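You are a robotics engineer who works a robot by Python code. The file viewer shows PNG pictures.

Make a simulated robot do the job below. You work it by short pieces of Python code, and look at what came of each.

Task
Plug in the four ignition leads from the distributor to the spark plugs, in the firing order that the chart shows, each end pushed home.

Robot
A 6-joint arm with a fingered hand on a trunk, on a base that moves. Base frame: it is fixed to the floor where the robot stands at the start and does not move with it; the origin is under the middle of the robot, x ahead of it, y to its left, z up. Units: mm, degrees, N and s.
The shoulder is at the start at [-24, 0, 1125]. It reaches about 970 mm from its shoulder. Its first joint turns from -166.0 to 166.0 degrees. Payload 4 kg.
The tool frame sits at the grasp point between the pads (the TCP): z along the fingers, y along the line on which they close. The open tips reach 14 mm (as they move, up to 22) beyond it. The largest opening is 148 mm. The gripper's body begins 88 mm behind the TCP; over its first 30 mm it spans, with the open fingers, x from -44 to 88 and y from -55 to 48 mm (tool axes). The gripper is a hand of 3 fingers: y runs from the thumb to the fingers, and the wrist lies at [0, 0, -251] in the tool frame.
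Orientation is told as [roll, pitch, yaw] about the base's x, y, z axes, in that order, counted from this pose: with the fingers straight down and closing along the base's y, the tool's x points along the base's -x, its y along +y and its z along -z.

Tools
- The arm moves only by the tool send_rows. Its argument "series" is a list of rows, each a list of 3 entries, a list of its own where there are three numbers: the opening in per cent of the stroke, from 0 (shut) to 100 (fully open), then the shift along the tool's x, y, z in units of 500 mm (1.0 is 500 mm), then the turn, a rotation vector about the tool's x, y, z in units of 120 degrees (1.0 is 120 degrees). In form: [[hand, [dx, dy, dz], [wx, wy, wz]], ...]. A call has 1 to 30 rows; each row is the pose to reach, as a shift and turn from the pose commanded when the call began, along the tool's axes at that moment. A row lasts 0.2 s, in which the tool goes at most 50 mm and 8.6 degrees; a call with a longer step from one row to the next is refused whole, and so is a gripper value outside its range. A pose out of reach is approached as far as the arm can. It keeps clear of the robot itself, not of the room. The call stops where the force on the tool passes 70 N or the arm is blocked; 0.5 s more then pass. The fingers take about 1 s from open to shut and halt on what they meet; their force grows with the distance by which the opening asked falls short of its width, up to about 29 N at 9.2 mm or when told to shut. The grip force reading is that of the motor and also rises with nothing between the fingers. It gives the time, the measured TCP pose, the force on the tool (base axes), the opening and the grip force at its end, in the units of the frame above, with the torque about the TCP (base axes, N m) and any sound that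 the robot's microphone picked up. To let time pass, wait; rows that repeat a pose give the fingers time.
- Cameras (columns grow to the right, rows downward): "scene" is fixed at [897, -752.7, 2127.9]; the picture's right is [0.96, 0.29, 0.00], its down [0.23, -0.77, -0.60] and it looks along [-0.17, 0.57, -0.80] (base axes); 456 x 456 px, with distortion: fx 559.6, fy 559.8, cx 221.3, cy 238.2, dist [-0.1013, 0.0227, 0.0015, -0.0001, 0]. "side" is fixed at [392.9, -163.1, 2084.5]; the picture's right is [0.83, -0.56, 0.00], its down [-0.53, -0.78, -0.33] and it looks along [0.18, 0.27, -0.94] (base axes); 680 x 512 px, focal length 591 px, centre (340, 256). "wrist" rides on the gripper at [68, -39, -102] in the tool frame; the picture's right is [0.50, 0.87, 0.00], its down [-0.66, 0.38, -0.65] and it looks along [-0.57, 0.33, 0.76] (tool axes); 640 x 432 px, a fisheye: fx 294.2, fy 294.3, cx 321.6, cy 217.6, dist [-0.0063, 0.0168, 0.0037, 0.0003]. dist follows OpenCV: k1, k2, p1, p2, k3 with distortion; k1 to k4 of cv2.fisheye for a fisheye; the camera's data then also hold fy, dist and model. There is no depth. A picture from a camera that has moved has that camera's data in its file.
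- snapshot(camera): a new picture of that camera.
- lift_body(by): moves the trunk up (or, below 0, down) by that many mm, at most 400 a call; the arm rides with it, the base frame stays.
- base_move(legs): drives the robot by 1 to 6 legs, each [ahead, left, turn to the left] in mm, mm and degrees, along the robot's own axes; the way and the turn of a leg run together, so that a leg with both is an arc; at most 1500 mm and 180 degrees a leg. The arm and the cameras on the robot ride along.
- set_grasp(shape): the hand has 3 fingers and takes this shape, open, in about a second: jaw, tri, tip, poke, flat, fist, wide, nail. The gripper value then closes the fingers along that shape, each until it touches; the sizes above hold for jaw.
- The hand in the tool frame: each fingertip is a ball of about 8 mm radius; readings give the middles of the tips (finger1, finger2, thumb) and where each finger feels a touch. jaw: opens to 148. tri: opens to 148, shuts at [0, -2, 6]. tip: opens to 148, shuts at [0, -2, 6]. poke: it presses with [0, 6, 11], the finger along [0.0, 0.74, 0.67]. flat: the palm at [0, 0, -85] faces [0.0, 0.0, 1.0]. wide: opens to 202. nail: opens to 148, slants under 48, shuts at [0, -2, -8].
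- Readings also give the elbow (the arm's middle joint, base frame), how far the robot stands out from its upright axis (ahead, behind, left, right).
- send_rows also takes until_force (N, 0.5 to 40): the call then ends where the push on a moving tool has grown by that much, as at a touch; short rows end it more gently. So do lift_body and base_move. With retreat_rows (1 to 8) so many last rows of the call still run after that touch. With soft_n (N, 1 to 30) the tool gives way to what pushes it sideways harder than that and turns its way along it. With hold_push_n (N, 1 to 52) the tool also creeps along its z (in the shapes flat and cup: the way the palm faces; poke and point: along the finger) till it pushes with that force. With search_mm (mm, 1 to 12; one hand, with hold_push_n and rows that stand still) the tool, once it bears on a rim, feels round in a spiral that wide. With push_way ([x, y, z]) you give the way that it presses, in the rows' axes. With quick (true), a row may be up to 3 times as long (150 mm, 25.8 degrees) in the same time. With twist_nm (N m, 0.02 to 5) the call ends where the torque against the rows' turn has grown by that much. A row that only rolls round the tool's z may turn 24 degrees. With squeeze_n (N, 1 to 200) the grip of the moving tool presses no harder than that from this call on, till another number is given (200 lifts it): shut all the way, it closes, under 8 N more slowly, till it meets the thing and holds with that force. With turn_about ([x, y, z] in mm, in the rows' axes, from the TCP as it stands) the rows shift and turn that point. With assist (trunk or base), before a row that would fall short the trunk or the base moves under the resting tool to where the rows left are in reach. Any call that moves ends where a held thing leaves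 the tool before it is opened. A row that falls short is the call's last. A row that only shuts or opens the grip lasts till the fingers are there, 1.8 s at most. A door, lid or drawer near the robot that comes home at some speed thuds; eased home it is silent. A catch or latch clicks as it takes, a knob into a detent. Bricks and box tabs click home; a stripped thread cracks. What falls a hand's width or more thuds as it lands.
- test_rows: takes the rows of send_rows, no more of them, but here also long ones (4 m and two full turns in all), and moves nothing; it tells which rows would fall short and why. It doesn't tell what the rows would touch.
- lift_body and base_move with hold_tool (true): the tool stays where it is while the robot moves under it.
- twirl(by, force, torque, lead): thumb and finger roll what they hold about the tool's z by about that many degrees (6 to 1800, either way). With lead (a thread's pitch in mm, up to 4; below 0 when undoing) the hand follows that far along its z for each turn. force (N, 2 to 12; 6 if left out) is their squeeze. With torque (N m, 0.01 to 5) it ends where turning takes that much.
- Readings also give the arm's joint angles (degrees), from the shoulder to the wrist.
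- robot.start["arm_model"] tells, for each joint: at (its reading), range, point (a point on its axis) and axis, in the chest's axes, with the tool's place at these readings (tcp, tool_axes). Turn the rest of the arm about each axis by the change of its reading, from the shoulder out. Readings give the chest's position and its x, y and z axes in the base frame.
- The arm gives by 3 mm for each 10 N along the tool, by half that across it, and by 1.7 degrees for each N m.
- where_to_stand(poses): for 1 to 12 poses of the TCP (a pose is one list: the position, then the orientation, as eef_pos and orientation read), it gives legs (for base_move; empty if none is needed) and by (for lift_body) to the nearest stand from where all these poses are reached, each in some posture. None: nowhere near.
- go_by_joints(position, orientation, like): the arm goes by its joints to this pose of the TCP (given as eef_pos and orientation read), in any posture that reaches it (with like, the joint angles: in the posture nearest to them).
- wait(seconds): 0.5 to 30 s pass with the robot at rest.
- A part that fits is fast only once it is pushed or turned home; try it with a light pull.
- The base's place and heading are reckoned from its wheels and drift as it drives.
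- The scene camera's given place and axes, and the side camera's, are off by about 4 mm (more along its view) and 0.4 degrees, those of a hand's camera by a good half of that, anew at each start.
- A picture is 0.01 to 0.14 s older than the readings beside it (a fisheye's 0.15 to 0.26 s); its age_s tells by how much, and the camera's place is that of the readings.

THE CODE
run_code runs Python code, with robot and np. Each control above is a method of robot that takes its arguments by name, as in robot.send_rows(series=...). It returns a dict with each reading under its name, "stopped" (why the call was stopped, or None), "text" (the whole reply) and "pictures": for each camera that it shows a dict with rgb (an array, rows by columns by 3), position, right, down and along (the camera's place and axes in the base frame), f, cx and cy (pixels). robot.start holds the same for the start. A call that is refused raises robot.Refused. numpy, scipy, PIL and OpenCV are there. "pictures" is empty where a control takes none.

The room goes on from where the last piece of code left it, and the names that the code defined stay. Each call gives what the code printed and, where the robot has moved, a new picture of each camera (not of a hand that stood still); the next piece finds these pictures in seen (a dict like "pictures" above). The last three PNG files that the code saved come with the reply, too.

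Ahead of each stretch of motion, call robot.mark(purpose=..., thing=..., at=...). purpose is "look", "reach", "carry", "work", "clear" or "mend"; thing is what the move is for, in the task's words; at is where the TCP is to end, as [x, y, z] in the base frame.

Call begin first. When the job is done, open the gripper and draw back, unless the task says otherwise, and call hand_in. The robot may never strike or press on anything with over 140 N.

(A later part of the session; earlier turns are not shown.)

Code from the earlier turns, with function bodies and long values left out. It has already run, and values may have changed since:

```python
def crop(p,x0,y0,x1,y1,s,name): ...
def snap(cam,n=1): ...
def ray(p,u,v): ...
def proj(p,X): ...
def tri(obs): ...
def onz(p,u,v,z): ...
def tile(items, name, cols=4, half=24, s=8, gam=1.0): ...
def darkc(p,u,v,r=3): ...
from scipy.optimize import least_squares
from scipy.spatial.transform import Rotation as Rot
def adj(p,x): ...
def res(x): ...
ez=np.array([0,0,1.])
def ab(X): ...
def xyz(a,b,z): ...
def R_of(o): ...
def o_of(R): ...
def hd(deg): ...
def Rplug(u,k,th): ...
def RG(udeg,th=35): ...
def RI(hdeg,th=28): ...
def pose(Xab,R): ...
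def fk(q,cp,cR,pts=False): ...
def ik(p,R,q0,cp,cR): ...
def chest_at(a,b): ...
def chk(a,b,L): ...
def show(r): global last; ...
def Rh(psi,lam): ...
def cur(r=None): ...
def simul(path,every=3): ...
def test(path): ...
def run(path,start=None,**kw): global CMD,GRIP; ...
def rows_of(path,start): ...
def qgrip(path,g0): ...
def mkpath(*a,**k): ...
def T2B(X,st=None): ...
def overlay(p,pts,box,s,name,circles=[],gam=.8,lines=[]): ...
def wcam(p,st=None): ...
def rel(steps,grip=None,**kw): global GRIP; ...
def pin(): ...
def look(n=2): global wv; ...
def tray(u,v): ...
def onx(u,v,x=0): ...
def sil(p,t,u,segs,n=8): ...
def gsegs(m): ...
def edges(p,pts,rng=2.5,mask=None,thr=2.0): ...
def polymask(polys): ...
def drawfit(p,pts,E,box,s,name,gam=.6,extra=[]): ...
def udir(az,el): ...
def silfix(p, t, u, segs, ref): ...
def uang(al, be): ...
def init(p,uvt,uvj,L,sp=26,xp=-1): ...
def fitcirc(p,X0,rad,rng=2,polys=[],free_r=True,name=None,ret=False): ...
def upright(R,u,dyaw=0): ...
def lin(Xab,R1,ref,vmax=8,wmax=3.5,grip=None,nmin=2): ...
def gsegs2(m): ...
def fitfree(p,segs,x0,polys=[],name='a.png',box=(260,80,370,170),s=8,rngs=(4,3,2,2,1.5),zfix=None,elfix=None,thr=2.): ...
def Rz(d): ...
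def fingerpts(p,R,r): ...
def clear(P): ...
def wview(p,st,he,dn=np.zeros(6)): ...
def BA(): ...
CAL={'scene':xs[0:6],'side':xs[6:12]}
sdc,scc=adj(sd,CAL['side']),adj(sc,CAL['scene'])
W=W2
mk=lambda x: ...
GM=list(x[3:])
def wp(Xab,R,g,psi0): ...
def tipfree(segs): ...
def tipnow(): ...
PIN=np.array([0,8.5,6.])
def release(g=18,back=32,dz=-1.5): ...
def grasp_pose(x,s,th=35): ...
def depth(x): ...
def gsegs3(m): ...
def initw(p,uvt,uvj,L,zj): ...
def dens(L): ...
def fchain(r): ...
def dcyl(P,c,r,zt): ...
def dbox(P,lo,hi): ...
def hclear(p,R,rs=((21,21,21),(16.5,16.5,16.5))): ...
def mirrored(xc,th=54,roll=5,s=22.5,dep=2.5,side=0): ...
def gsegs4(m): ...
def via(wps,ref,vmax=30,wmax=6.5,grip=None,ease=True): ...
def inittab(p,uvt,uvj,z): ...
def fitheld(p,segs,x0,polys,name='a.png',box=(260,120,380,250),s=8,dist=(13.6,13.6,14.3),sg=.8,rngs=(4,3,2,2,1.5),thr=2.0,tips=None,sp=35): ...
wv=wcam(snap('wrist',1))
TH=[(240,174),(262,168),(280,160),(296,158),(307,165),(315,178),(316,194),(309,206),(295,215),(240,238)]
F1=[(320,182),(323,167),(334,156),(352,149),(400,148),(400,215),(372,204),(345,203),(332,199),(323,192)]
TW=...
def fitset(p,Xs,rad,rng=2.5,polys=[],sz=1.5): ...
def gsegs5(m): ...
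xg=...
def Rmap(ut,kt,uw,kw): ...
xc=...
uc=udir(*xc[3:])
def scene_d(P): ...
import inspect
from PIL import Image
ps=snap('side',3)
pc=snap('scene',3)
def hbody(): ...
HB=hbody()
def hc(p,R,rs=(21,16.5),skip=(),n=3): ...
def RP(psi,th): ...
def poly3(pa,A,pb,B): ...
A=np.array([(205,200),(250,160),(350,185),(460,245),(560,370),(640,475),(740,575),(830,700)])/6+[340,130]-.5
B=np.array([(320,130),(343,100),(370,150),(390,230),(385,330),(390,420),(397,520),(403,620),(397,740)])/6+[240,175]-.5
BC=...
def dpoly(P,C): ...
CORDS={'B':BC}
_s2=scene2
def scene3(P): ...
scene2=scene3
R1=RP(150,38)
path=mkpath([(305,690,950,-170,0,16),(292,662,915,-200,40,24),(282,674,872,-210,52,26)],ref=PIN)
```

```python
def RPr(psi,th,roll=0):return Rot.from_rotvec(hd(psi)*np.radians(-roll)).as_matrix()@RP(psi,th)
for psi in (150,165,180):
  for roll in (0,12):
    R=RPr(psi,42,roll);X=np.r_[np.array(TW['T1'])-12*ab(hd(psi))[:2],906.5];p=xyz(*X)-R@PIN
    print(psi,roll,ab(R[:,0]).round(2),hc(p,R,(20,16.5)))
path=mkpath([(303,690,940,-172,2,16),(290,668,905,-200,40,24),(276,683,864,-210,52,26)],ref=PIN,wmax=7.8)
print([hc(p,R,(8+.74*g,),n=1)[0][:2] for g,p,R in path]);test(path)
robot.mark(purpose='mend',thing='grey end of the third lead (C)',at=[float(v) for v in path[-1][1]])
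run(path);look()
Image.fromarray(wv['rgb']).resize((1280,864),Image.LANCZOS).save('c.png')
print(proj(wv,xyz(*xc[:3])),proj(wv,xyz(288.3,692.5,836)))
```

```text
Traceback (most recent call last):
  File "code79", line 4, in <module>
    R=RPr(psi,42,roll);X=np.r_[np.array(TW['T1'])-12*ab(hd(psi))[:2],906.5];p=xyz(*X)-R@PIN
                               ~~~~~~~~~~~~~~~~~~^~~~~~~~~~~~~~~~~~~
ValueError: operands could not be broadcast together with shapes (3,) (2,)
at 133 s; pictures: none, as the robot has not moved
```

```python
print(TW)
def h2(psi):return np.array([np.cos(np.radians(psi)),np.sin(np.radians(psi))])
for psi in (150,165,180):
  for roll in (0,12):
    R=RPr(psi,42,roll);X=np.r_[np.array(TW['T1'])[:2]-12*h2(psi),906.5];p=xyz(*X)-R@PIN
    print(psi,roll,ab(R[:,0]).round(2),hc(p,R,(20,16.5)))
path=mkpath([(303,690,940,-172,2,16),(290,668,905,-200,40,24),(276,683,864,-210,52,26)],ref=PIN,wmax=7.8)
cl=[hc(p,R,(8+.74*g,),n=1)[0][:2] for g,p,R in path];print(cl);test(path)
assert min(c[1] for c in cl)>4
robot.mark(purpose='mend',thing='grey end of the second lead',at=[float(v) for v in path[-1][1]])
run(path);look()
Image.fromarray(wv['rgb']).resize((1280,864),Image.LANCZOS).save('c.png')
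print(proj(wv,xyz(*xc[:3])),proj(wv,xyz(288.3,692.5,836)))
```

```text
{'T1': array([289.7, 740. , 902.6]), 'T3': array([289.7, 784.1, 902.6]), 'T4': array([333.8, 784.3, 902.6]), 'T2': array([333.8, 740.2, 902.6])}
150 0 [ 0.5  0.9 -0. ] [('cordB', -10.7, [68, -39, -104]), ('T2', -0.0, [23, 14, -5]), ('T1', 3.1, [-16, 9, 4])]
150 12 [0.5 0.8 0.2] [('T1', 2.1, [-16, 9, 4]), ('T2', 4.1, [22, 13, -2]), ('cap', 7.5, [-19, 11, 4])]
165 0 [0.3 1.  0. ] [('cordB', -6.5, [55, -32, -112]), ('T1', 3.1, [16, 9, 4]), ('bootT4', 4.1, [38, 22, -27])]
165 12 [0.2 0.9 0.2] [('T1', 2.1, [-16, 9, 4]), ('cap', 6.6, [-19, 11, 4]), ('bootT4', 6.8, [38, 22, -27])]
180 0 [ 0.  1. -0.] [('bootT4', -11.0, [38, 22, -27]), ('cordB', -4.3, [33, -19, -98]), ('T1', 3.1, [-16, 9, 4])]
180 12 [0.  1.  0.2] [('bootT4', -8.4, [41, 24, -33]), ('cordB', -3.7, [38, 0, -112]), ('T1', 2.1, [-16, 9, 4])]
[('T1', 29.3), ('T1', 31.5), ('T1', 34.1), ('T1', 34.4), ('T1', 35.3), ('T1', 36.3), ('T1', 36.5), ('T1', 37.2), ('T1', 37.5), ('T1', 36.0), ('T1', 35.8), ('cap', 35.4), ('cap', 29.6), ('cap', 24.1), ('cap', 16.3), ('cap', 11.2), ('cap', 8.7)]
every row is in reach
fingertips at the last pose, as now bent (base frame): [[699.0, 269.0, 865.0], [675.0, 264.0, 865.0], [684.0, 279.0, 882.0]]
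stop None | ab [276.8 683.2 875. ] o [-51.9, 0.4, -167.1] F [ 0.4 -0.6 -0.3] T [0.04, 0.02, -0.02] w 37.3 gf 0.1 
 tips [[23.8, 13.0, 6.0], [-22.8, 13.2, 5.4], [0.0, -26.9, 6.0]] q [38.8, 46.7, 0.0, 101.2, 68.3, 63.3, 28.1]
  ["joints allow a turn about the tool's z of: [140.0, -200.0]"]
stop None | ab [276.7 683.4 874.8] o [-51.9, 0.2, -167.2] F [-0.9 -0.9 -0.5] T [-0.03, 0.0, -0.01] w 37.3 gf 0.1 
 tips [[23.8, 13.0, 6.0], [-22.8, 13.2, 5.4], [0.0, -26.9, 6.0]] q [38.8, 46.7, 0.0, 101.1, 68.1, 63.3, 28.4]
  ['mean force: [0.05, -0.28, 0.09]']
[315.7 184.5] [387.4 189.1]
at 137 s; pictures: scene, wrist, side, c.png
```

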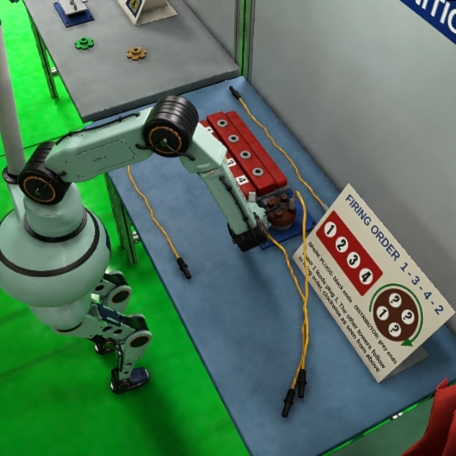

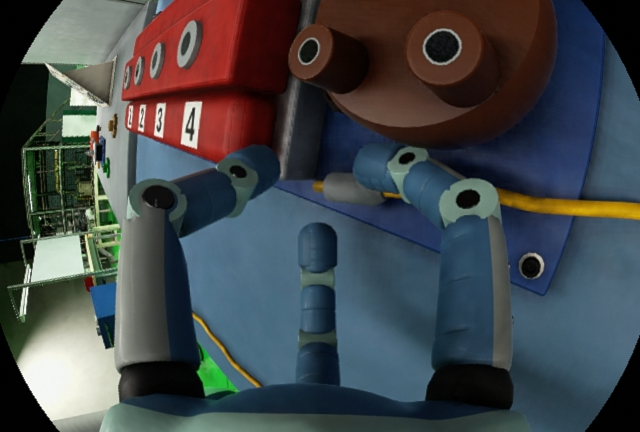

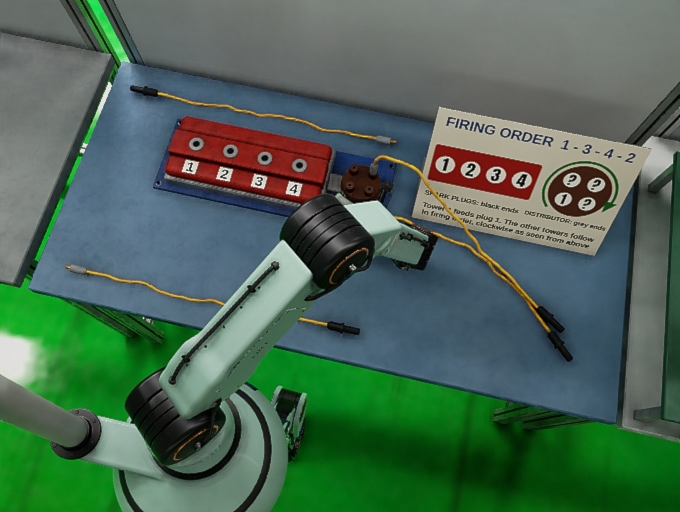

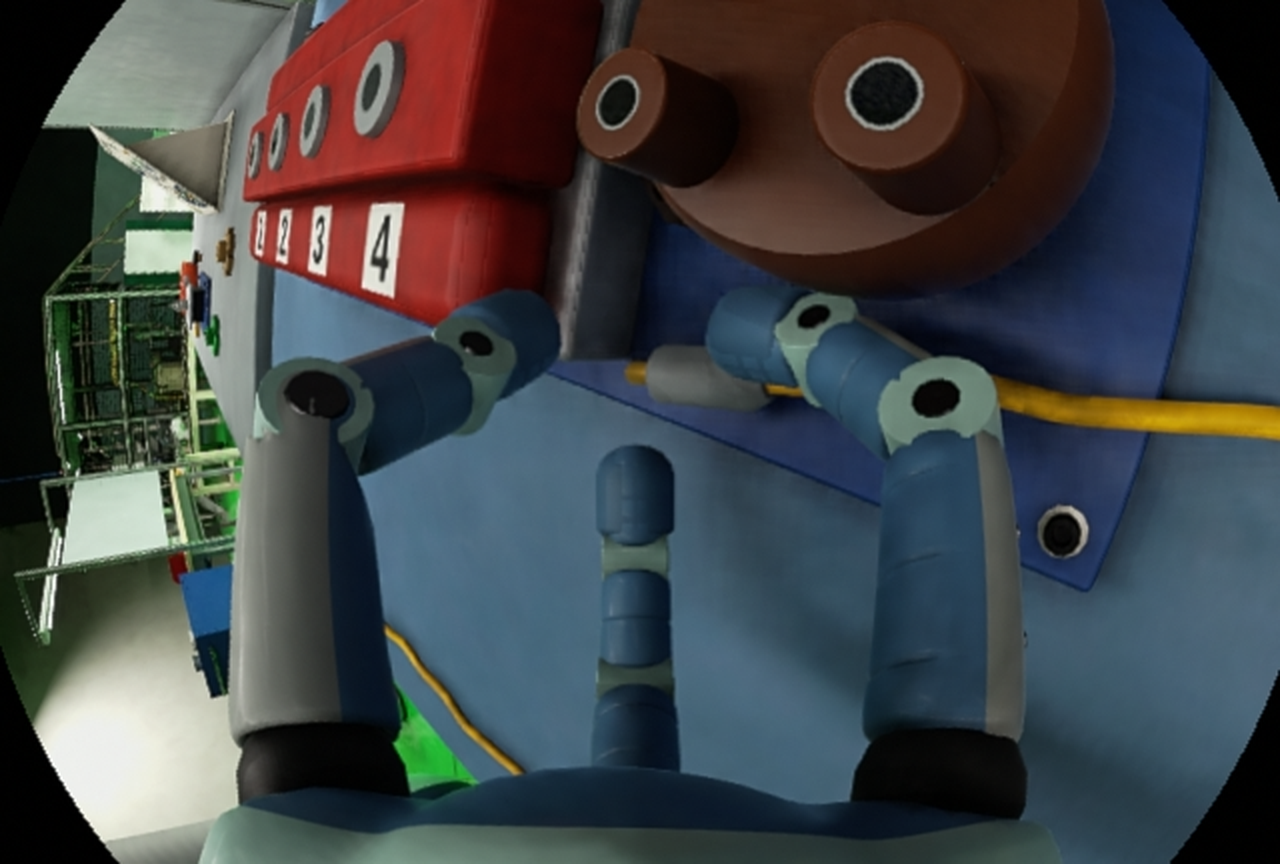

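```python
off=fitset(wv,[TW['T1'],TW['T2']],3.7,rng=4)
print(fitcirc(wv,TW['T1']+off,10,3),fitcirc(wv,TW['T2']+off,10,3))
polys=[[(352,160),(360,146),(410,144),(440,165),(470,176),(500,190),(500,230),(440,230),(400,196),(378,192),(358,184)]]
x0=inittab(wv,(313.5,186),(385,193),835.6+off[2]);print(x0)
xc2=fitfree(wv,gsegs5(GM),np.r_[xc[:2],835.6+off[2],xc[3],0],polys,box=(295,150,415,225),s=8,zfix=835.6+off[2],elfix=0)
```

```text
set offset [-1.1  1.3  1.2] res 0.1
(array([288.7, 741.3, 903.8]), np.float64(9.921418215178768)) (array([332.6, 741.6, 903.8]), np.float64(9.665078827426617))
len 50.8
[ 238.   681.   836.8 -169.4    0. ]
tip [240.1 681.6 836.8] az,el [-167.6   -0.1] res 0.25 75
at 137 s; pictures: a.png
```

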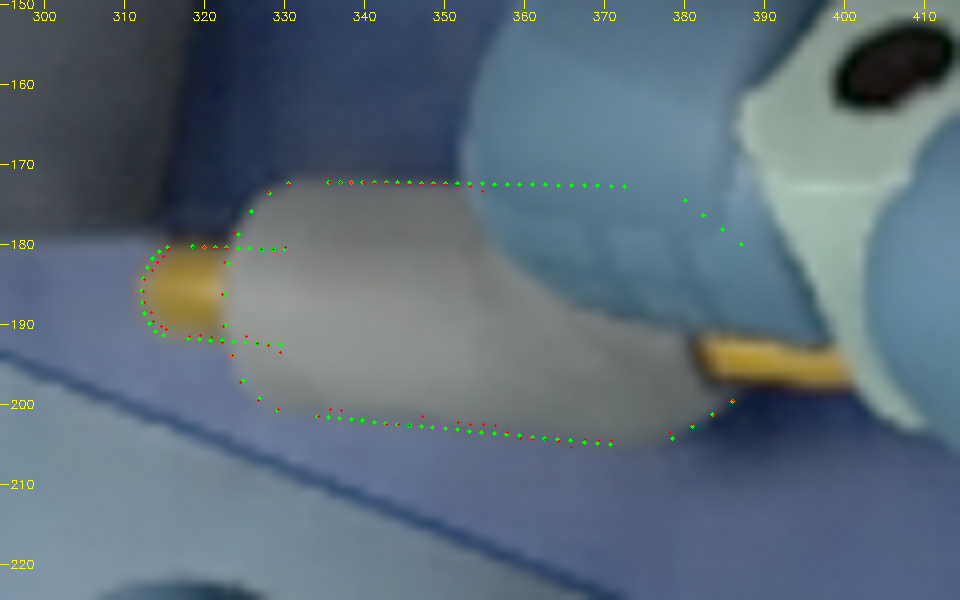

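```python
P0=xc2[:2]-29*h2(xc2[3]);R1=RP(154,38);Pg=P0+2*h2(154);print(Pg,hc(xyz(*Pg,841)-R1@PIN,R1,(27,19),skip=('plate',)))
robot.mark(purpose='mend',thing='grey end of the second lead',at=[float(v) for v in xyz(*Pg,839)-R1@PIN])
run(via([(np.r_[Pg+[1.5,-1],853],R1),(np.r_[Pg,846],R1)],PIN,vmax=9,ease=False))
rel([(0,0,-2.5),(0,0,-5),(0,0,-7)],until_force=3);print(pin())
dz=max(837.3-pin()[2],-3.2)
r=rel([(0.5,0,dz*.7),(1,0,dz),(1,0,dz),(1,0,dz)],grip=[19,9,9,9],squeeze_n=9)
print(pin(),r.get('touch'))
tc=r.get('touch') or [None]*3
if tc[0] is None or tc[1] is None:
    r=show(robot.wait(seconds=.5));tc=r.get('touch') or [None]*3
if tc[0] is not None and tc[1] is not None:
    RS=RPr(148,40,12);S=np.array([295.,741.3])
    path=via([((273,680,858),R1),((282,682,900),RPr(151,39,6)),((292,715,928),RS),(np.r_[S,921],RS)],PIN,vmax=24)
    robot.mark(purpose='mend',thing='grey end of the second lead',at=[float(v) for v in xyz(*S,914)-RS@PIN])
    r=run(path)
    if not r.get('stopped'):
        w0=wcam(r['pictures']['wrist']) if 'wrist' in r['pictures'] else None
        rel([(0,0,-3),(0,0,-6),(0,0,-9)],until_force=2.5);print(pin())
look()
Image.fromarray(wv['rgb']).resize((1280,864),Image.LANCZOS).save('c.png')
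```

```text
[266.7 688.7] [('cap', 1.4, [49, 28, -38]), ('dbase', 4.0, [42, 24, -27]), ('block', 4.7, [0, -21, 4])]
stop None | ab [264.8 689.3 855.6] o [-52.2, -0.1, -162.8] F [-0.1 -0.7 -1.4] T [-0.01, 0.01, -0.05] w 38.6 gf 0.1 
 tips [[23.9, 14.4, 5.5], [-22.8, 13.2, 5.4], [0.0, -26.9, 6.0]] q [37.0, 50.3, 0.0, 97.3, 66.1, 64.6, 28.1]
  ['touch: [[50.7, 20.1, -32.5], -, -]', "joints allow a turn about the tool's z of: [140.0, -200.0]"]
stop stopped in row 3: the force on the tool changed by as much as was asked; the commanded pose now lies on the row's line, as far along as the tool got | ab [265.  688.3 852.5] o [-52.2, -0.1, -162.8] F [-0.1 -0.3  1.8] T [0.02, -0.01, 0.0] w 38.0 gf 0.1 
 tips [[22.8, 12.7, 5.6], [-22.8, 13.2, 5.4], [0.0, -26.9, 6.0]] q [37.2, 50.7, 0.0, 97.1, 66.1, 64.5, 27.8]
  ['touch: [[26.5, 20.1, 10.9], [-23.0, 18.0, 12.9], -]', "joints allow a turn about the tool's z of: [140.0, -200.0]", "stopped in row 3: the force on the tool changed by as much as was asked; the commanded pose now lies on the row's line, as far along as the tool got"]
[265.5 688.1 842.1]
stop None | ab [265.1 688.1 849.4] o [-52.2, -0.1, -162.8] F [-0.5 -0.1  0.2] T [0.0, 0.05, 0.05] w 27.8 gf 8.4 
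 tips [[13.7, 5.8, 3.1], [-14.7, 5.3, 1.9], [0.4, -14.4, 2.7]] q [37.1, 51.2, 0.0, 97.0, 66.2, 64.4, 27.6]
  ['mean force: [-0.01, 0.08, -0.46]', 'touch: [[7.8, 7.5, -0.2], [-9.0, 5.0, 3.7], -]', "joints allow a turn about the tool's z of: [140.0, -200.0]"]
[265.5 687.8 839. ] [[7.8, 7.5, -0.2], [-9.0, 5.0, 3.7], None]
stop None | ab [291.  740.7 931. ] o [-50.0, 12.4, -168.8] F [-0.6  0.   0. ] T [0.02, 0.01, -0.04] w 27.0 gf 9.2 
 tips [[13.7, 5.8, 3.1], [-14.8, 6.1, 2.2], [0.4, -14.4, 2.7]] q [36.8, 40.7, 0.0, 99.4, 73.5, 58.8, 25.0]
  ['touch: [[8.2, 6.8, 1.5], [-9.2, 4.4, 4.1], [-0.3, -9.0, 6.4]]', "joints allow a turn about the tool's z of: [140.0, -190.0]"]
stop None | ab [292.8 741.7 921.4] o [-50.0, 12.3, -169.0] F [-0.6  0.5  0.3] T [0.0, -0.02, 0.02] w 27.0 gf 8.9 
 tips [[13.7, 5.8, 3.1], [-14.8, 6.1, 2.2], [0.4, -14.4, 2.7]] q [36.7, 41.8, 0.0, 99.2, 74.1, 58.5, 24.1]
  ['touch: [[8.2, 7.0, 1.7], [-9.7, 4.2, 4.4], [0.3, -9.0, 7.6]]', "joints allow a turn about the tool's z of: [140.0, -190.0]"]
[294.7 743.1 911.3]
stop None | ab [292.8 741.5 921.4] o [-49.9, 12.3, -169.0] F [-0.7  1.2 -0.2] T [0.0, 0.0, 0.03] w 27.0 gf 9.0 
 tips [[13.7, 5.8, 3.1], [-14.8, 6.1, 2.2], [0.4, -14.4, 2.7]] q [36.7, 41.7, 0.0, 99.2, 74.1, 58.5, 24.1]
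  ['mean force: [-0.07, 0.33, 0.16]', 'touch: [[8.5, 7.2, 2.2], [-8.9, 4.1, 3.8], [-0.5, -8.8, 7.0]]']
at 146 s; pictures: scene, wrist, side, c.png
```

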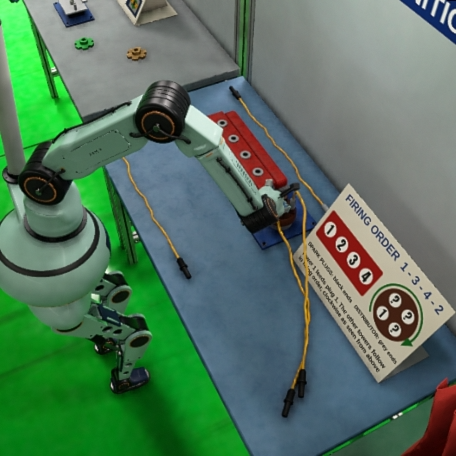

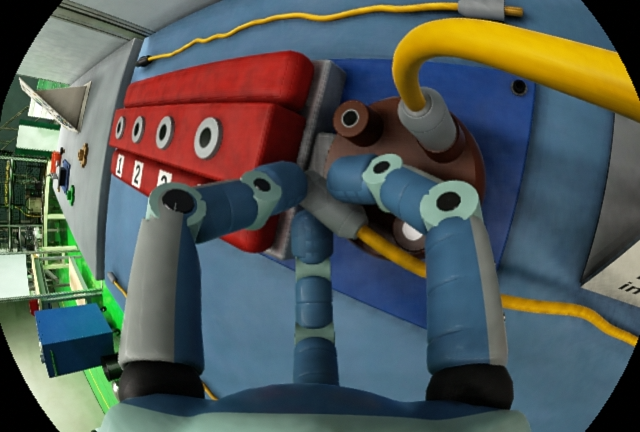

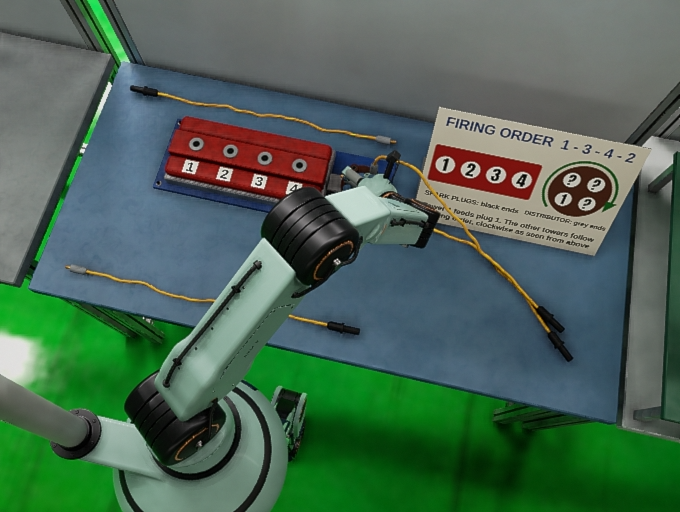

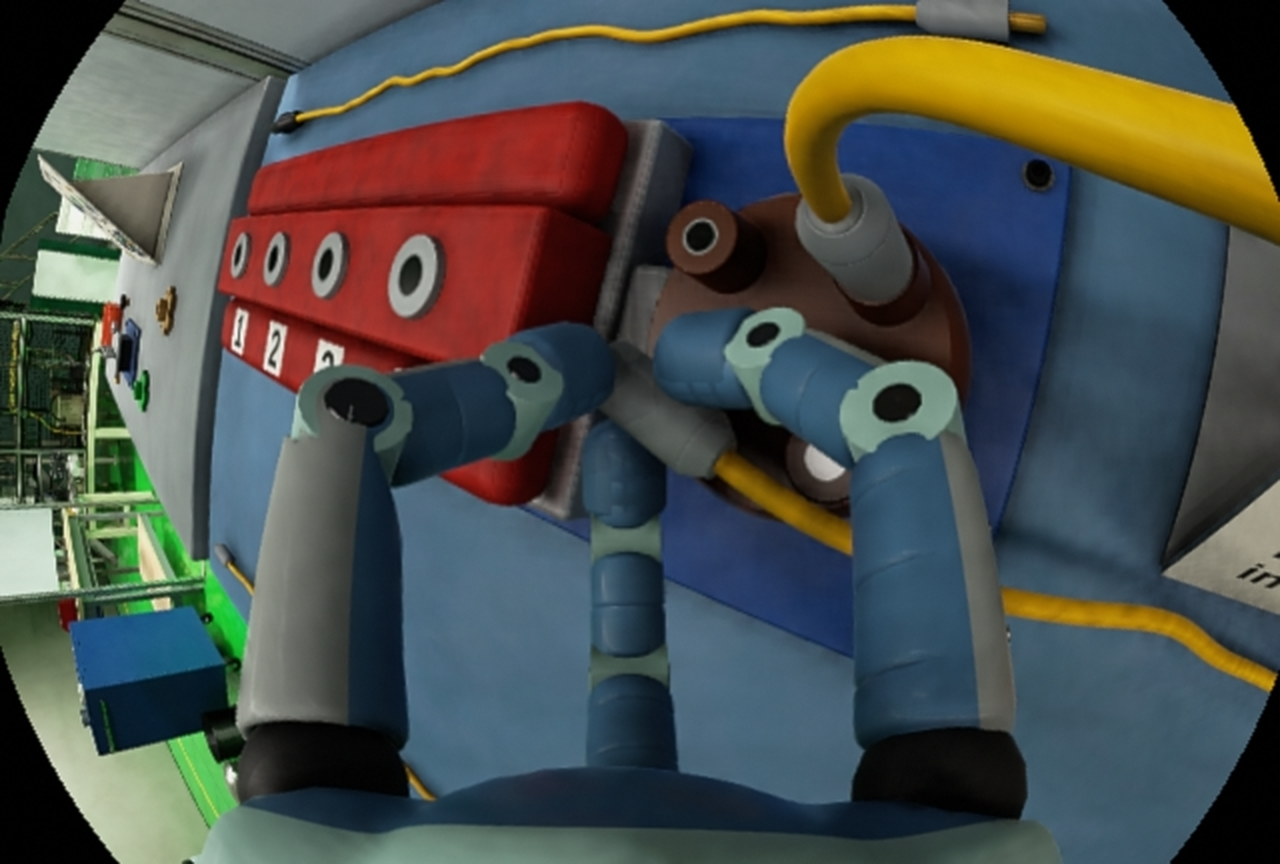

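```python
off=fitset(wv,[TW['T3'],ab(W['P4']),ab(W['P3'])],3.7,rng=4) if 0 else None
print(fitcirc(wv,TW['T3']+[0,0,1.2],3.7,4),fitcirc(wv,TW['T3']+[0,0,1.2],10,3))
print(xg,TH,F1)
PF1=[(326,172),(332,160),(350,153),(380,153),(440,175),(440,230),(385,214),(370,203),(345,204),(330,192)]
PTH=[(240,170),(280,160),(298,163),(308,178),(307,198),(296,208),(260,222)]
x0=init(wv,(308,180),(359,232),36) if 0 else np.array([-1,-13,26,48,-8.])
xg=fitheld(wv,gsegs5(GM)[3:]+[('rim',49,5.0,'near'),('rim',43.1,8.5,'near'),('rim',13,8.5,'near')],x0,[PF1,PTH],box=(280,150,390,255),s=8,rngs=(7,5,3,2,2,1.5))
depth(xg)
```

```text
(array([288.3, 786.1, 903.8]), np.float64(3.6933546125368792)) (array([288.5, 786.1, 903.8]), np.float64(9.801772887878641))
[ 16.7 -24.   23.3  69.1  30. ] [(240, 174), (262, 168), (280, 160), (296, 158), (307, 165), (315, 178), (316, 194), (309, 206), (295, 215), (240, 238)] [(320, 182), (323, 167), (334, 156), (352, 149), (400, 148), (400, 215), (372, 204), (345, 203), (332, 199), (323, 192)]
tool tip [-10.2 -15.7  21.2] al,be [ 49.5 -18.8] dist [13.6 13.7 14.5] res 0.38 39
table tip [265.4 747.4 917.6] tilt a,b deg [-55.9  11.5]
f1 s 34.3 above axis -0.2 side 13.6
f2 s 25.9 above axis 0.3 side -13.7
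th s 15.7 above axis 13.3 side 5.9
at 146 s; pictures: a.png
```

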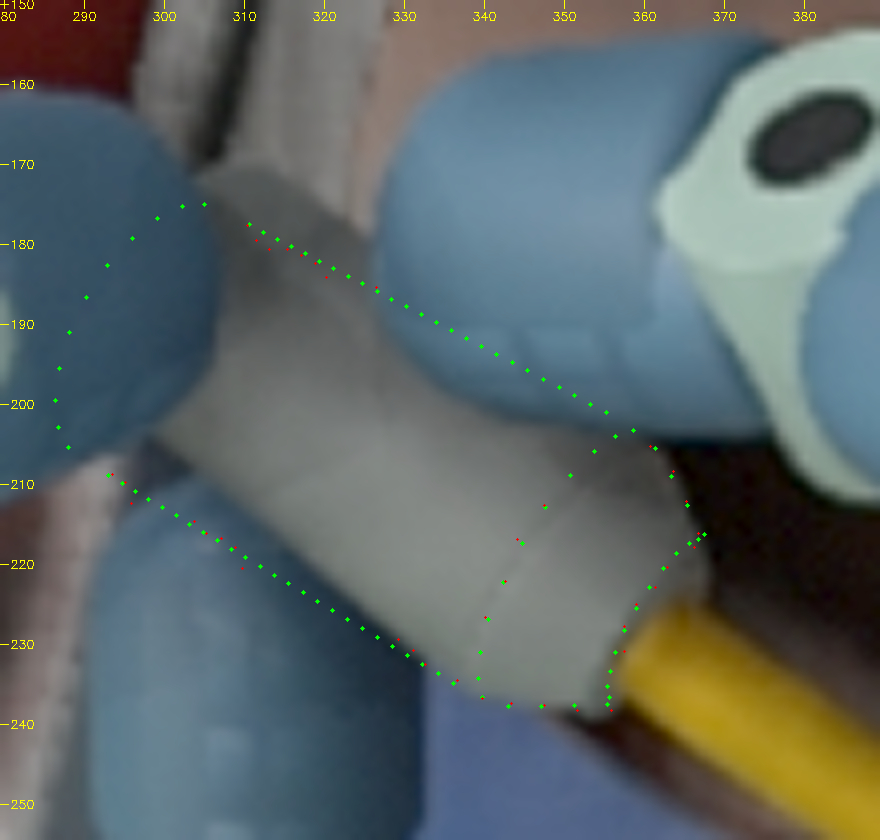

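```python
SG=gsegs5(GM)[3:]+[('rim',49,5.0,'near'),('rim',43.1,8.5,'near'),('rim',13,8.5,'near')]
def refit(p,x0,segs,pts,dist=(13.6,13.6,14.3),wd=1.):
    """pts: hand-picked outline points"""
    pp,R=p['st'];tips=np.array(last['fingertips'])
    def f(x):
        S=sil(p,pp+R@x[:3],R@uang(*x[3:5]),segs);A=proj(p,[a[0] for a in S]);B=proj(p,[a[1] for a in S]);T=B-A;T/=np.linalg.norm(T,axis=1)[:,None]
        r=[]
        for q in pts:
            i=np.linalg.norm(A-q,axis=1).argmin();d=q-A[i];r.append(d[0]*T[i,1]-d[1]*T[i,0])
        u=uang(*x[3:5]);d=tips-x[:3];dd=np.linalg.norm(d-np.outer(d@u,u),axis=1)
        return np.r_[r,(dd-dist)*wd]
    return least_squares(f,x0,diff_step=1e-3).x
x1=refit(wv,np.array([-4,-15,22,48,-8.]),SG,np.array([(300,205),(315,216.5),(330,229),(313,171),(324,177),(346,237.5),(353,238),(364,209),(356,229)])-.5);print(x1)
xg=fitheld(wv,SG,x1,[PF1,PTH],box=(280,150,390,255),s=8,rngs=(2,2,1.5),sg=1.5)
depth(xg)
pp,R=wv['st'];u=ab(R@uang(*xg[3:5]));t=ab(pp+R@xg[:3]);print('heading',np.degrees(np.arctan2(u[1],u[0])),'pitch',np.degrees(np.arcsin(u[2])))
for s in (13,20,25,30,36,43):print(s,(t-s*u).round(1))
print(ab(T2B(np.array(last['fingertips']))).round(1))
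```

```text
[ -5.9 -15.1  24.6  46.5 -12.2]
tool tip [ -5.3 -15.2  24.3] al,be [ 47.5 -10.6] dist [13.2 15.1 15.6] res 0.25 50
table tip [266.4 753.  916.4] tilt a,b deg [-53.6  19.7]
f1 s 32.8 above axis 1.5 side 13.2
f2 s 28.4 above axis 1.9 side -15.0
th s 16.0 above axis 15.4 side 2.8
heading 159.8511863355947 pitch 4.902246422170415
13 [278.6 748.6 915.2]
20 [285.1 746.2 914.6]
25 [289.8 744.5 914.2]
30 [294.5 742.7 913.8]
36 [300.1 740.7 913.3]
43 [306.6 738.3 912.7]
[[301.8 753.3 918. ]
 [287.7 729.2 912.3]
 [282.3 746.2 930.5]]
at 146 s; pictures: a.png
```

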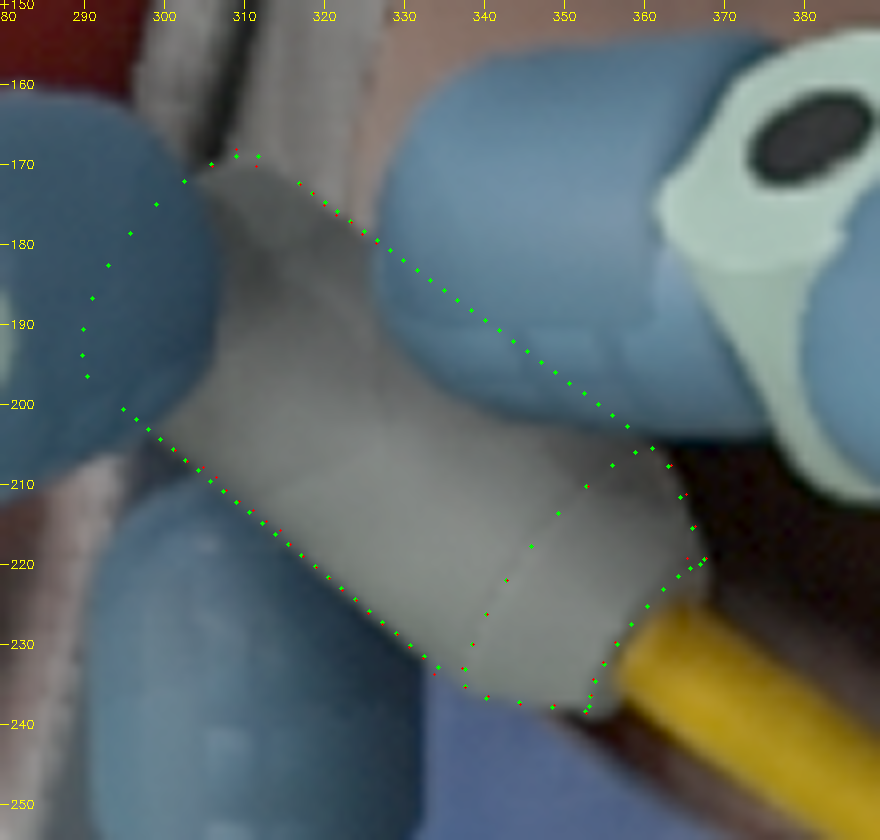

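```python
T1v=np.array([288.4,742.0]);RS2=RPr(162,42,9);S2=np.r_[T1v-13*h2(162),907.3]
print(hc(xyz(*S2)-RS2@PIN,RS2,(22.8,16.2),n=4))
d=-2.7*h2(70)
robot.mark(purpose='mend',thing='grey end of the second lead',at=[float(v) for v in xyz(*S2)-RS2@PIN])
rel([(*(d*.7),-1),(*d,-2.5)],until_force=3)
p0,Rc=cur()
path=[(20.,p0,Rc)]+lin(S2,RS2,PIN,vmax=3.5,wmax=5,grip=20)
print([hc(p,R,(22.8,),n=1)[0][:2] for g,p,R in path])
run(path);look()
print(pin())
Image.fromarray(wv['rgb']).resize((1280,864),Image.LANCZOS).save('c.png')
```

```text
[('T1', 0.6, [-16, 9, 4]), ('cordB', 4.7, [68, -39, -104]), ('bootT4', 5.9, [36, 21, -22]), ('cap', 7.3, [-21, 12, 4])]
stop None | ab [291.6 739.5 919.8] o [-50.1, 12.3, -169.0] F [0.5 0.1 1.6] T [-0.01, 0.01, 0.01] w 26.9 gf 8.9 
 tips [[14.1, 4.6, 2.6], [-14.5, 3.9, 2.1], [0.4, -14.4, 2.7]] q [36.8, 41.8, 0.0, 99.7, 74.4, 58.4, 23.5]
  ['touch: [[7.8, 6.1, 1.7], [-8.5, 5.0, 5.0], [-0.5, -8.7, 7.1]]', "joints allow a turn about the tool's z of: [140.0, -190.0]"]
[('T1', 0.1), ('T1', 1.7), ('T1', 3.9), ('cordB', 4.7)]
stop None | ab [299.4 735.6 918.3] o [-47.8, 8.9, -155.0] F [-1.6  0.   1.6] T [0.0, -0.01, 0.0] w 29.8 gf 0.1 
 tips [[16.0, 5.1, 3.3], [-14.4, 5.0, 1.8], [-0.2, -17.2, 2.5]] q [36.6, 46.9, 0.0, 86.1, 58.1, 68.0, 31.2]
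  ['touch: [-, [-7.4, 5.6, 3.7], [-0.8, -12.4, 7.5]]', "joints allow a turn about the tool's z of: [140.0, -200.0]"]
stop None | ab [299.1 735.7 918.6] o [-47.8, 9.0, -154.9] F [-0.6  0.5  0.8] T [0.02, -0.01, 0.01] w 29.2 gf 0.1 
 tips [[16.0, 5.1, 3.3], [-15.2, 5.5, 2.9], [-0.5, -16.3, 2.8]] q [36.6, 46.9, 0.0, 86.1, 58.2, 68.1, 31.2]
  ['mean force: [-0.33, 0.87, 1.7]', 'touch: [-, [-7.9, 4.8, 3.7], [-1.0, -11.8, 8.4]]']
[300.8 736.8 908.4]
at 150 s; pictures: scene, wrist, side, c.png
```

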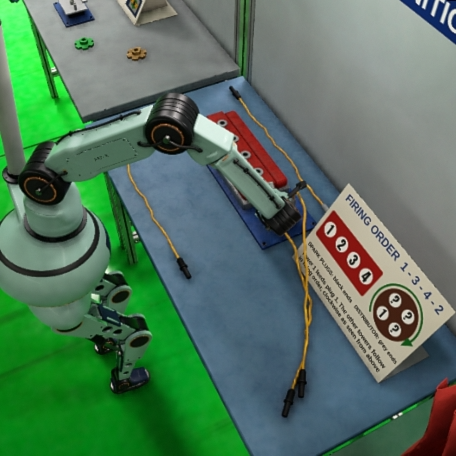

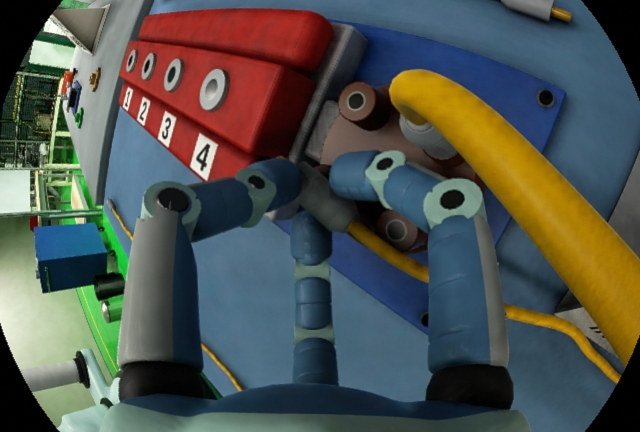

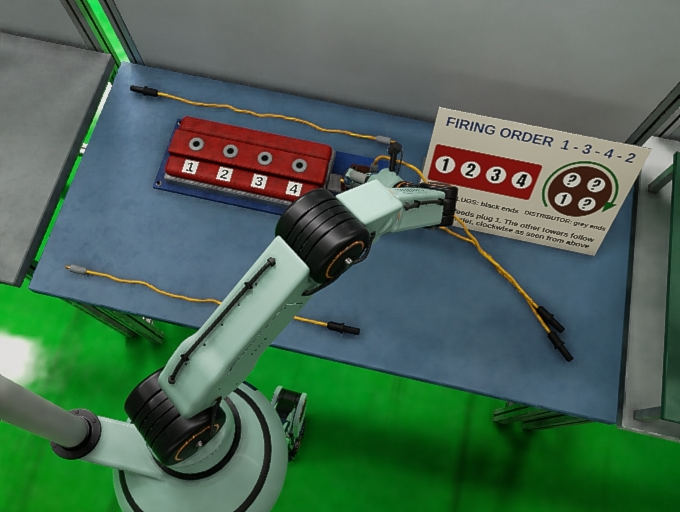

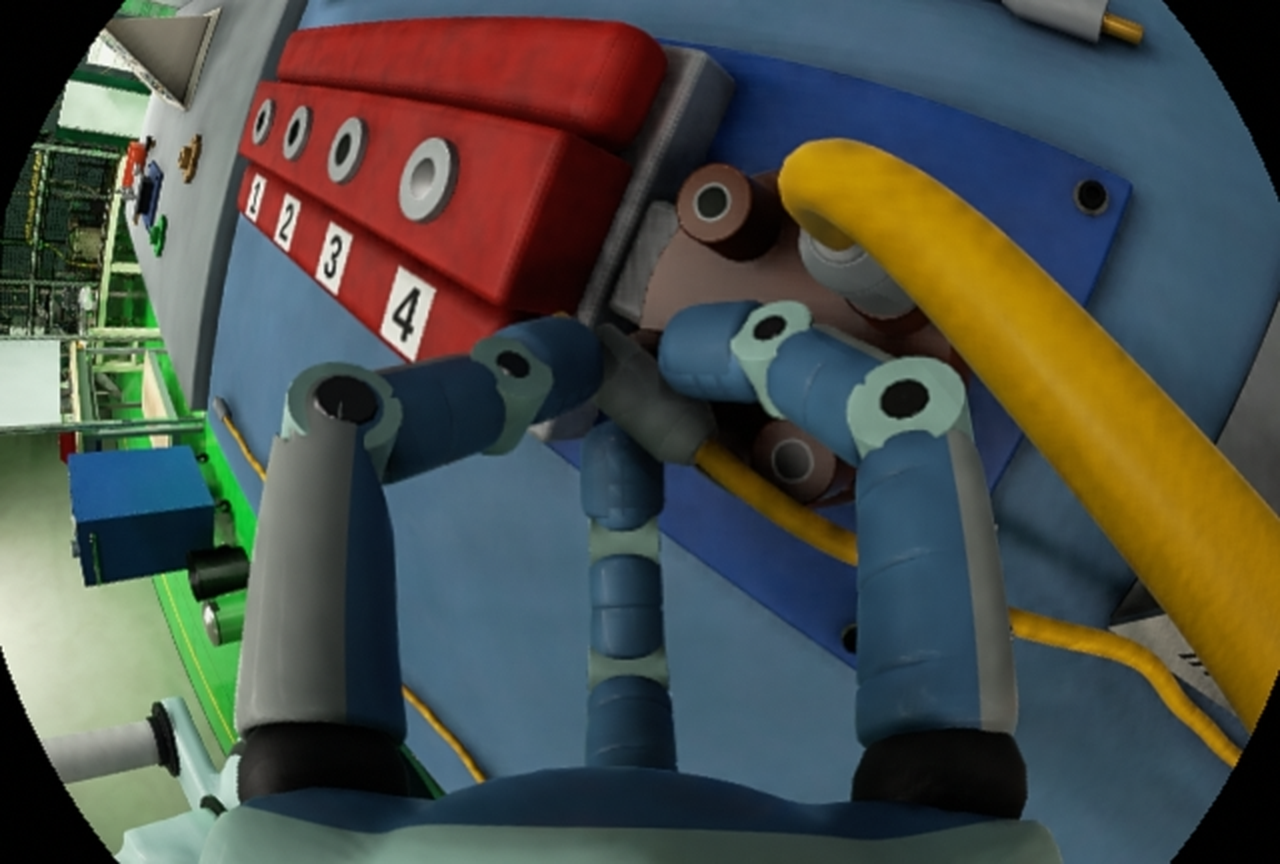

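```python
c3=fitcirc(wv,TW['T3']+[-1,1.5,1.2],3.7,4)[0];c2=fitcirc(wv,TW['T2']+[-1,1.5,1.2],3.7,4)[0];print(c3-TW['T3'],c2-TW['T2'])
off=fitset(wv,[TW['T3'],TW['T2']],3.7,rng=4)
PF1=[(328,172),(334,156),(350,150),(380,150),(440,175),(440,230),(385,212),(370,202),(345,201),(332,190)]
PTH=[(240,170),(275,158),(292,160),(302,174),(302,192),(290,205),(260,222)]
xg=fitheld(wv,SG,xg+[2,-3,2,0,4],[PF1,PTH],box=(270,145,385,250),s=8,rngs=(6,4,3,2,2,1.5),dist=None)
depth(xg)
def plugline(x,p=None):
    pp,R=(p or wv)['st'];u=ab(R@uang(*x[3:5]));t=ab(pp+R@x[:3]);print('heading',np.degrees(np.arctan2(u[1],u[0])).round(1),'pitch',np.degrees(np.arcsin(u[2])).round(1))
    for s in (13,20,25,30,36,43):print(s,(t-s*u).round(1))
    print(ab(T2B(np.array(last['fingertips']))).round(1));return t,u
plugline(xg)
```

```text
[-2.4  1.1  1.2] [-1.9  0.7  1.2]
set offset [-1.7  1.   2.2] res 0.4
tool tip [ -2.9 -20.4  25.3] al,be [47.2 -8.3] dist [13.9 17.1 13.8] res 0.18 53
table tip [267.4 743.2 916.3] tilt a,b deg [-56.5   9. ]
f1 s 36.0 above axis -1.1 side 13.9
f2 s 32.1 above axis -1.1 side -17.1
th s 18.4 above axis 13.8 side -0.2
heading 171.0 pitch 3.6
13 [280.2 741.2 915.4]
20 [287.1 740.1 915. ]
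25 [292.1 739.3 914.7]
30 [297.  738.5 914.4]
36 [302.9 737.6 914. ]
43 [309.8 736.5 913.5]
[[305.2 751.3 915.2]
 [296.2 721.8 910.3]
 [286.  737.7 928.6]]
at 150 s; pictures: a.png
```

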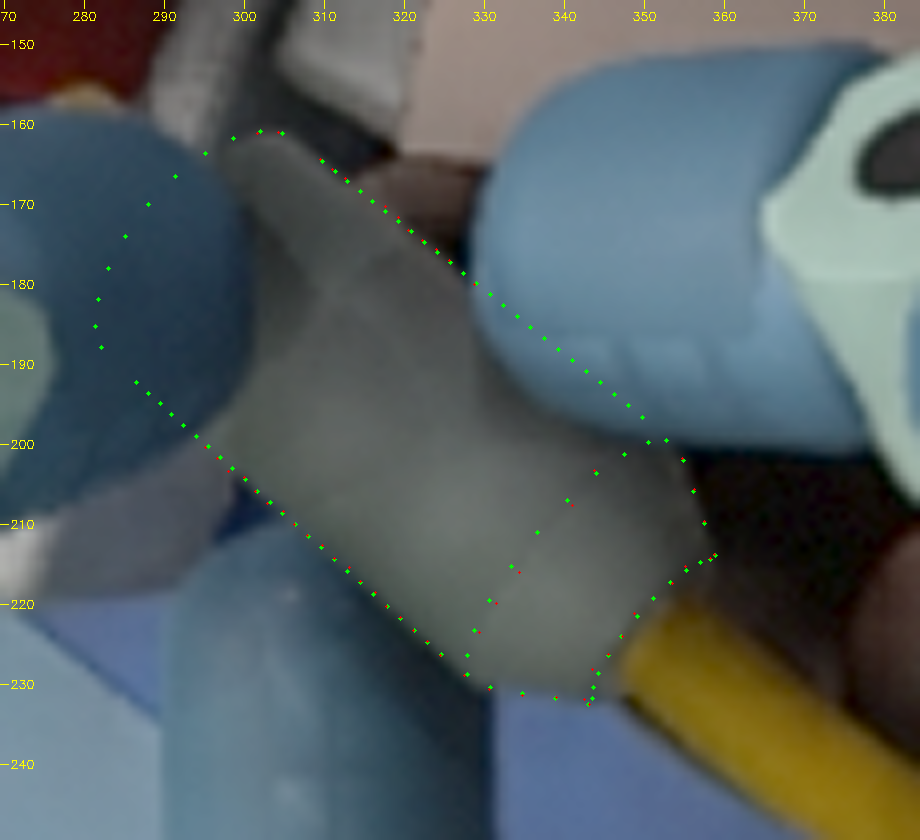

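```python
p0,Rc=cur()
print(hc(p0,Rc,(26.5,),n=4))
rel([(0.3,1,0),(0.3,1,0),(0.3,1,0)],grip=25);look()
PF1=[(335,172),(342,152),(356,143),(390,143),(440,175),(440,230),(385,205),(370,196),(350,193),(338,186)]
PTH=[(230,165),(265,148),(280,148),(288,165),(286,182),(275,195),(250,212)]
xg=fitheld(wv,gsegs5(GM)+SG[2:4],xg+[-1,0,1,0,0],[PF1,PTH],box=(255,130,385,250),s=8,rngs=(8,5,3,2,2,1.5),dist=None)
depth(xg);plugline(xg);print(pin())
```

```text
[('bootT4', 5.2, [39, 22, -22]), ('cordB', 6.0, [68, -39, -104]), ('cap', 8.2, [-25, 14, 4]), ('T2', 8.2, [29, 17, -5])]
stop None | ab [298.9 736.5 916.4] o [-47.8, 9.0, -154.9] F [0.5 0.7 0.2] T [0.02, 0.0, 0.02] w 36.6 gf 0.0 
 tips [[17.9, 7.8, 3.0], [-19.1, 6.8, 3.6], [0.2, -18.9, 2.1]] q [36.6, 47.1, 0.0, 85.9, 58.2, 68.0, 31.2]
  ['mean force: [0.07, 0.25, 0.53]', "joints allow a turn about the tool's z of: [140.0, -200.0]"]
stop None | ab [298.8 736.6 916.5] o [-47.8, 9.0, -154.9] F [ 0.3 -0.3  0.6] T [0.03, -0.03, -0.03] w 36.3 gf 0.0 
 tips [[17.9, 7.8, 3.0], [-19.1, 6.8, 3.6], [0.0, -18.2, 2.9]] q [36.6, 47.1, 0.0, 85.9, 58.2, 68.0, 31.2]
  ['mean force: [-0.33, -0.05, -0.35]']
tool tip [ 13.4 -37.4  -1.3] al,be [69.3  2.6] dist [21.  36.8 16.6] res 0.28 58
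table tip [278.6 752.4 946.9] tilt a,b deg [-48.9  14.3]
f1 s 40.5 above axis -20.0 side 6.3
f2 s 41.1 above axis -20.2 side -30.7
th s 17.1 above axis -10.8 side -12.7
heading 163.7 pitch 27.2
13 [289.7 749.1 940.9]
20 [295.7 747.4 937.7]
25 [299.9 746.1 935.4]
30 [304.2 744.9 933.2]
36 [309.3 743.4 930.4]
43 [315.3 741.7 927.2]
[[307.5 753.6 911.6]
 [295.2 719.2 906.1]
 [284.6 739.3 927.9]]
[300.5 737.7 906.3]
at 151 s; pictures: scene, wrist, side, a.png
```

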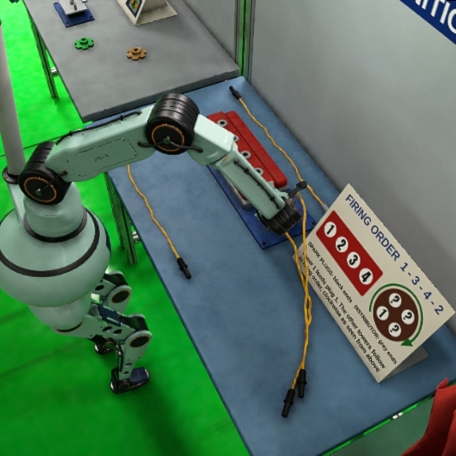

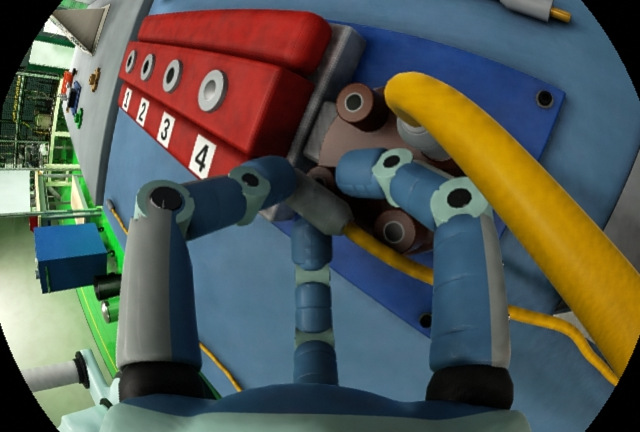

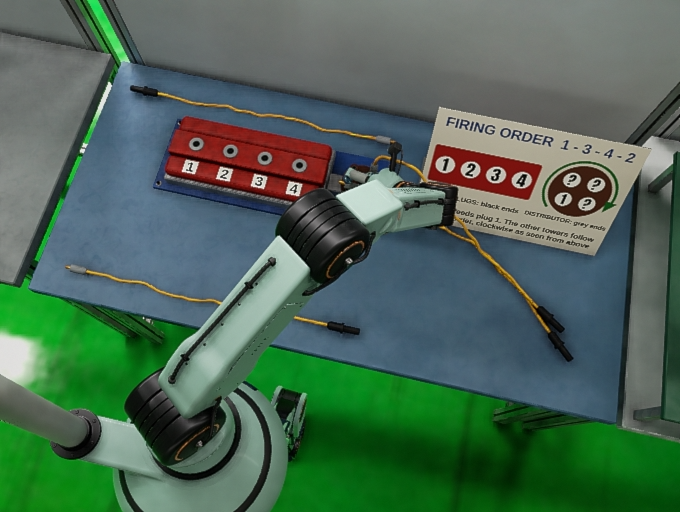

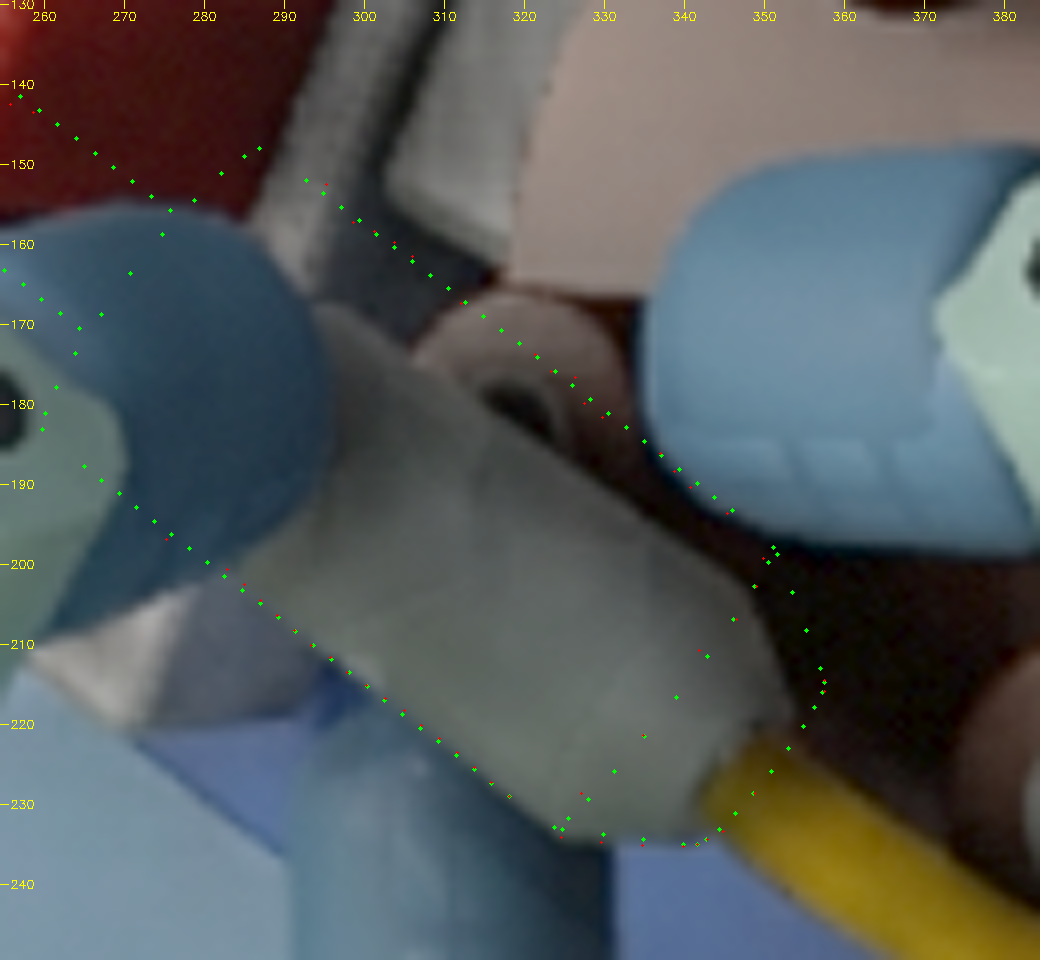

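```python
show(robot.wait(seconds=1.0));wv=wcam(snap('wrist',2))
crop(wv,240,120,420,270,6,'a.png')
```

```text
stop None | ab [298.9 736.5 916.5] o [-47.8, 9.0, -154.9] F [0.1 0.2 0. ] T [0.0, 0.0, -0.02] w 36.3 gf 0.0 
 tips [[17.9, 7.8, 3.0], [-19.1, 6.8, 3.6], [0.0, -18.2, 2.9]] q [36.6, 47.1, 0.0, 85.9, 58.2, 68.0, 31.2]
  ['mean force: [-0.06, 0.1, 0.13]']
at 152 s; pictures: scene, wrist, side, a.png
```

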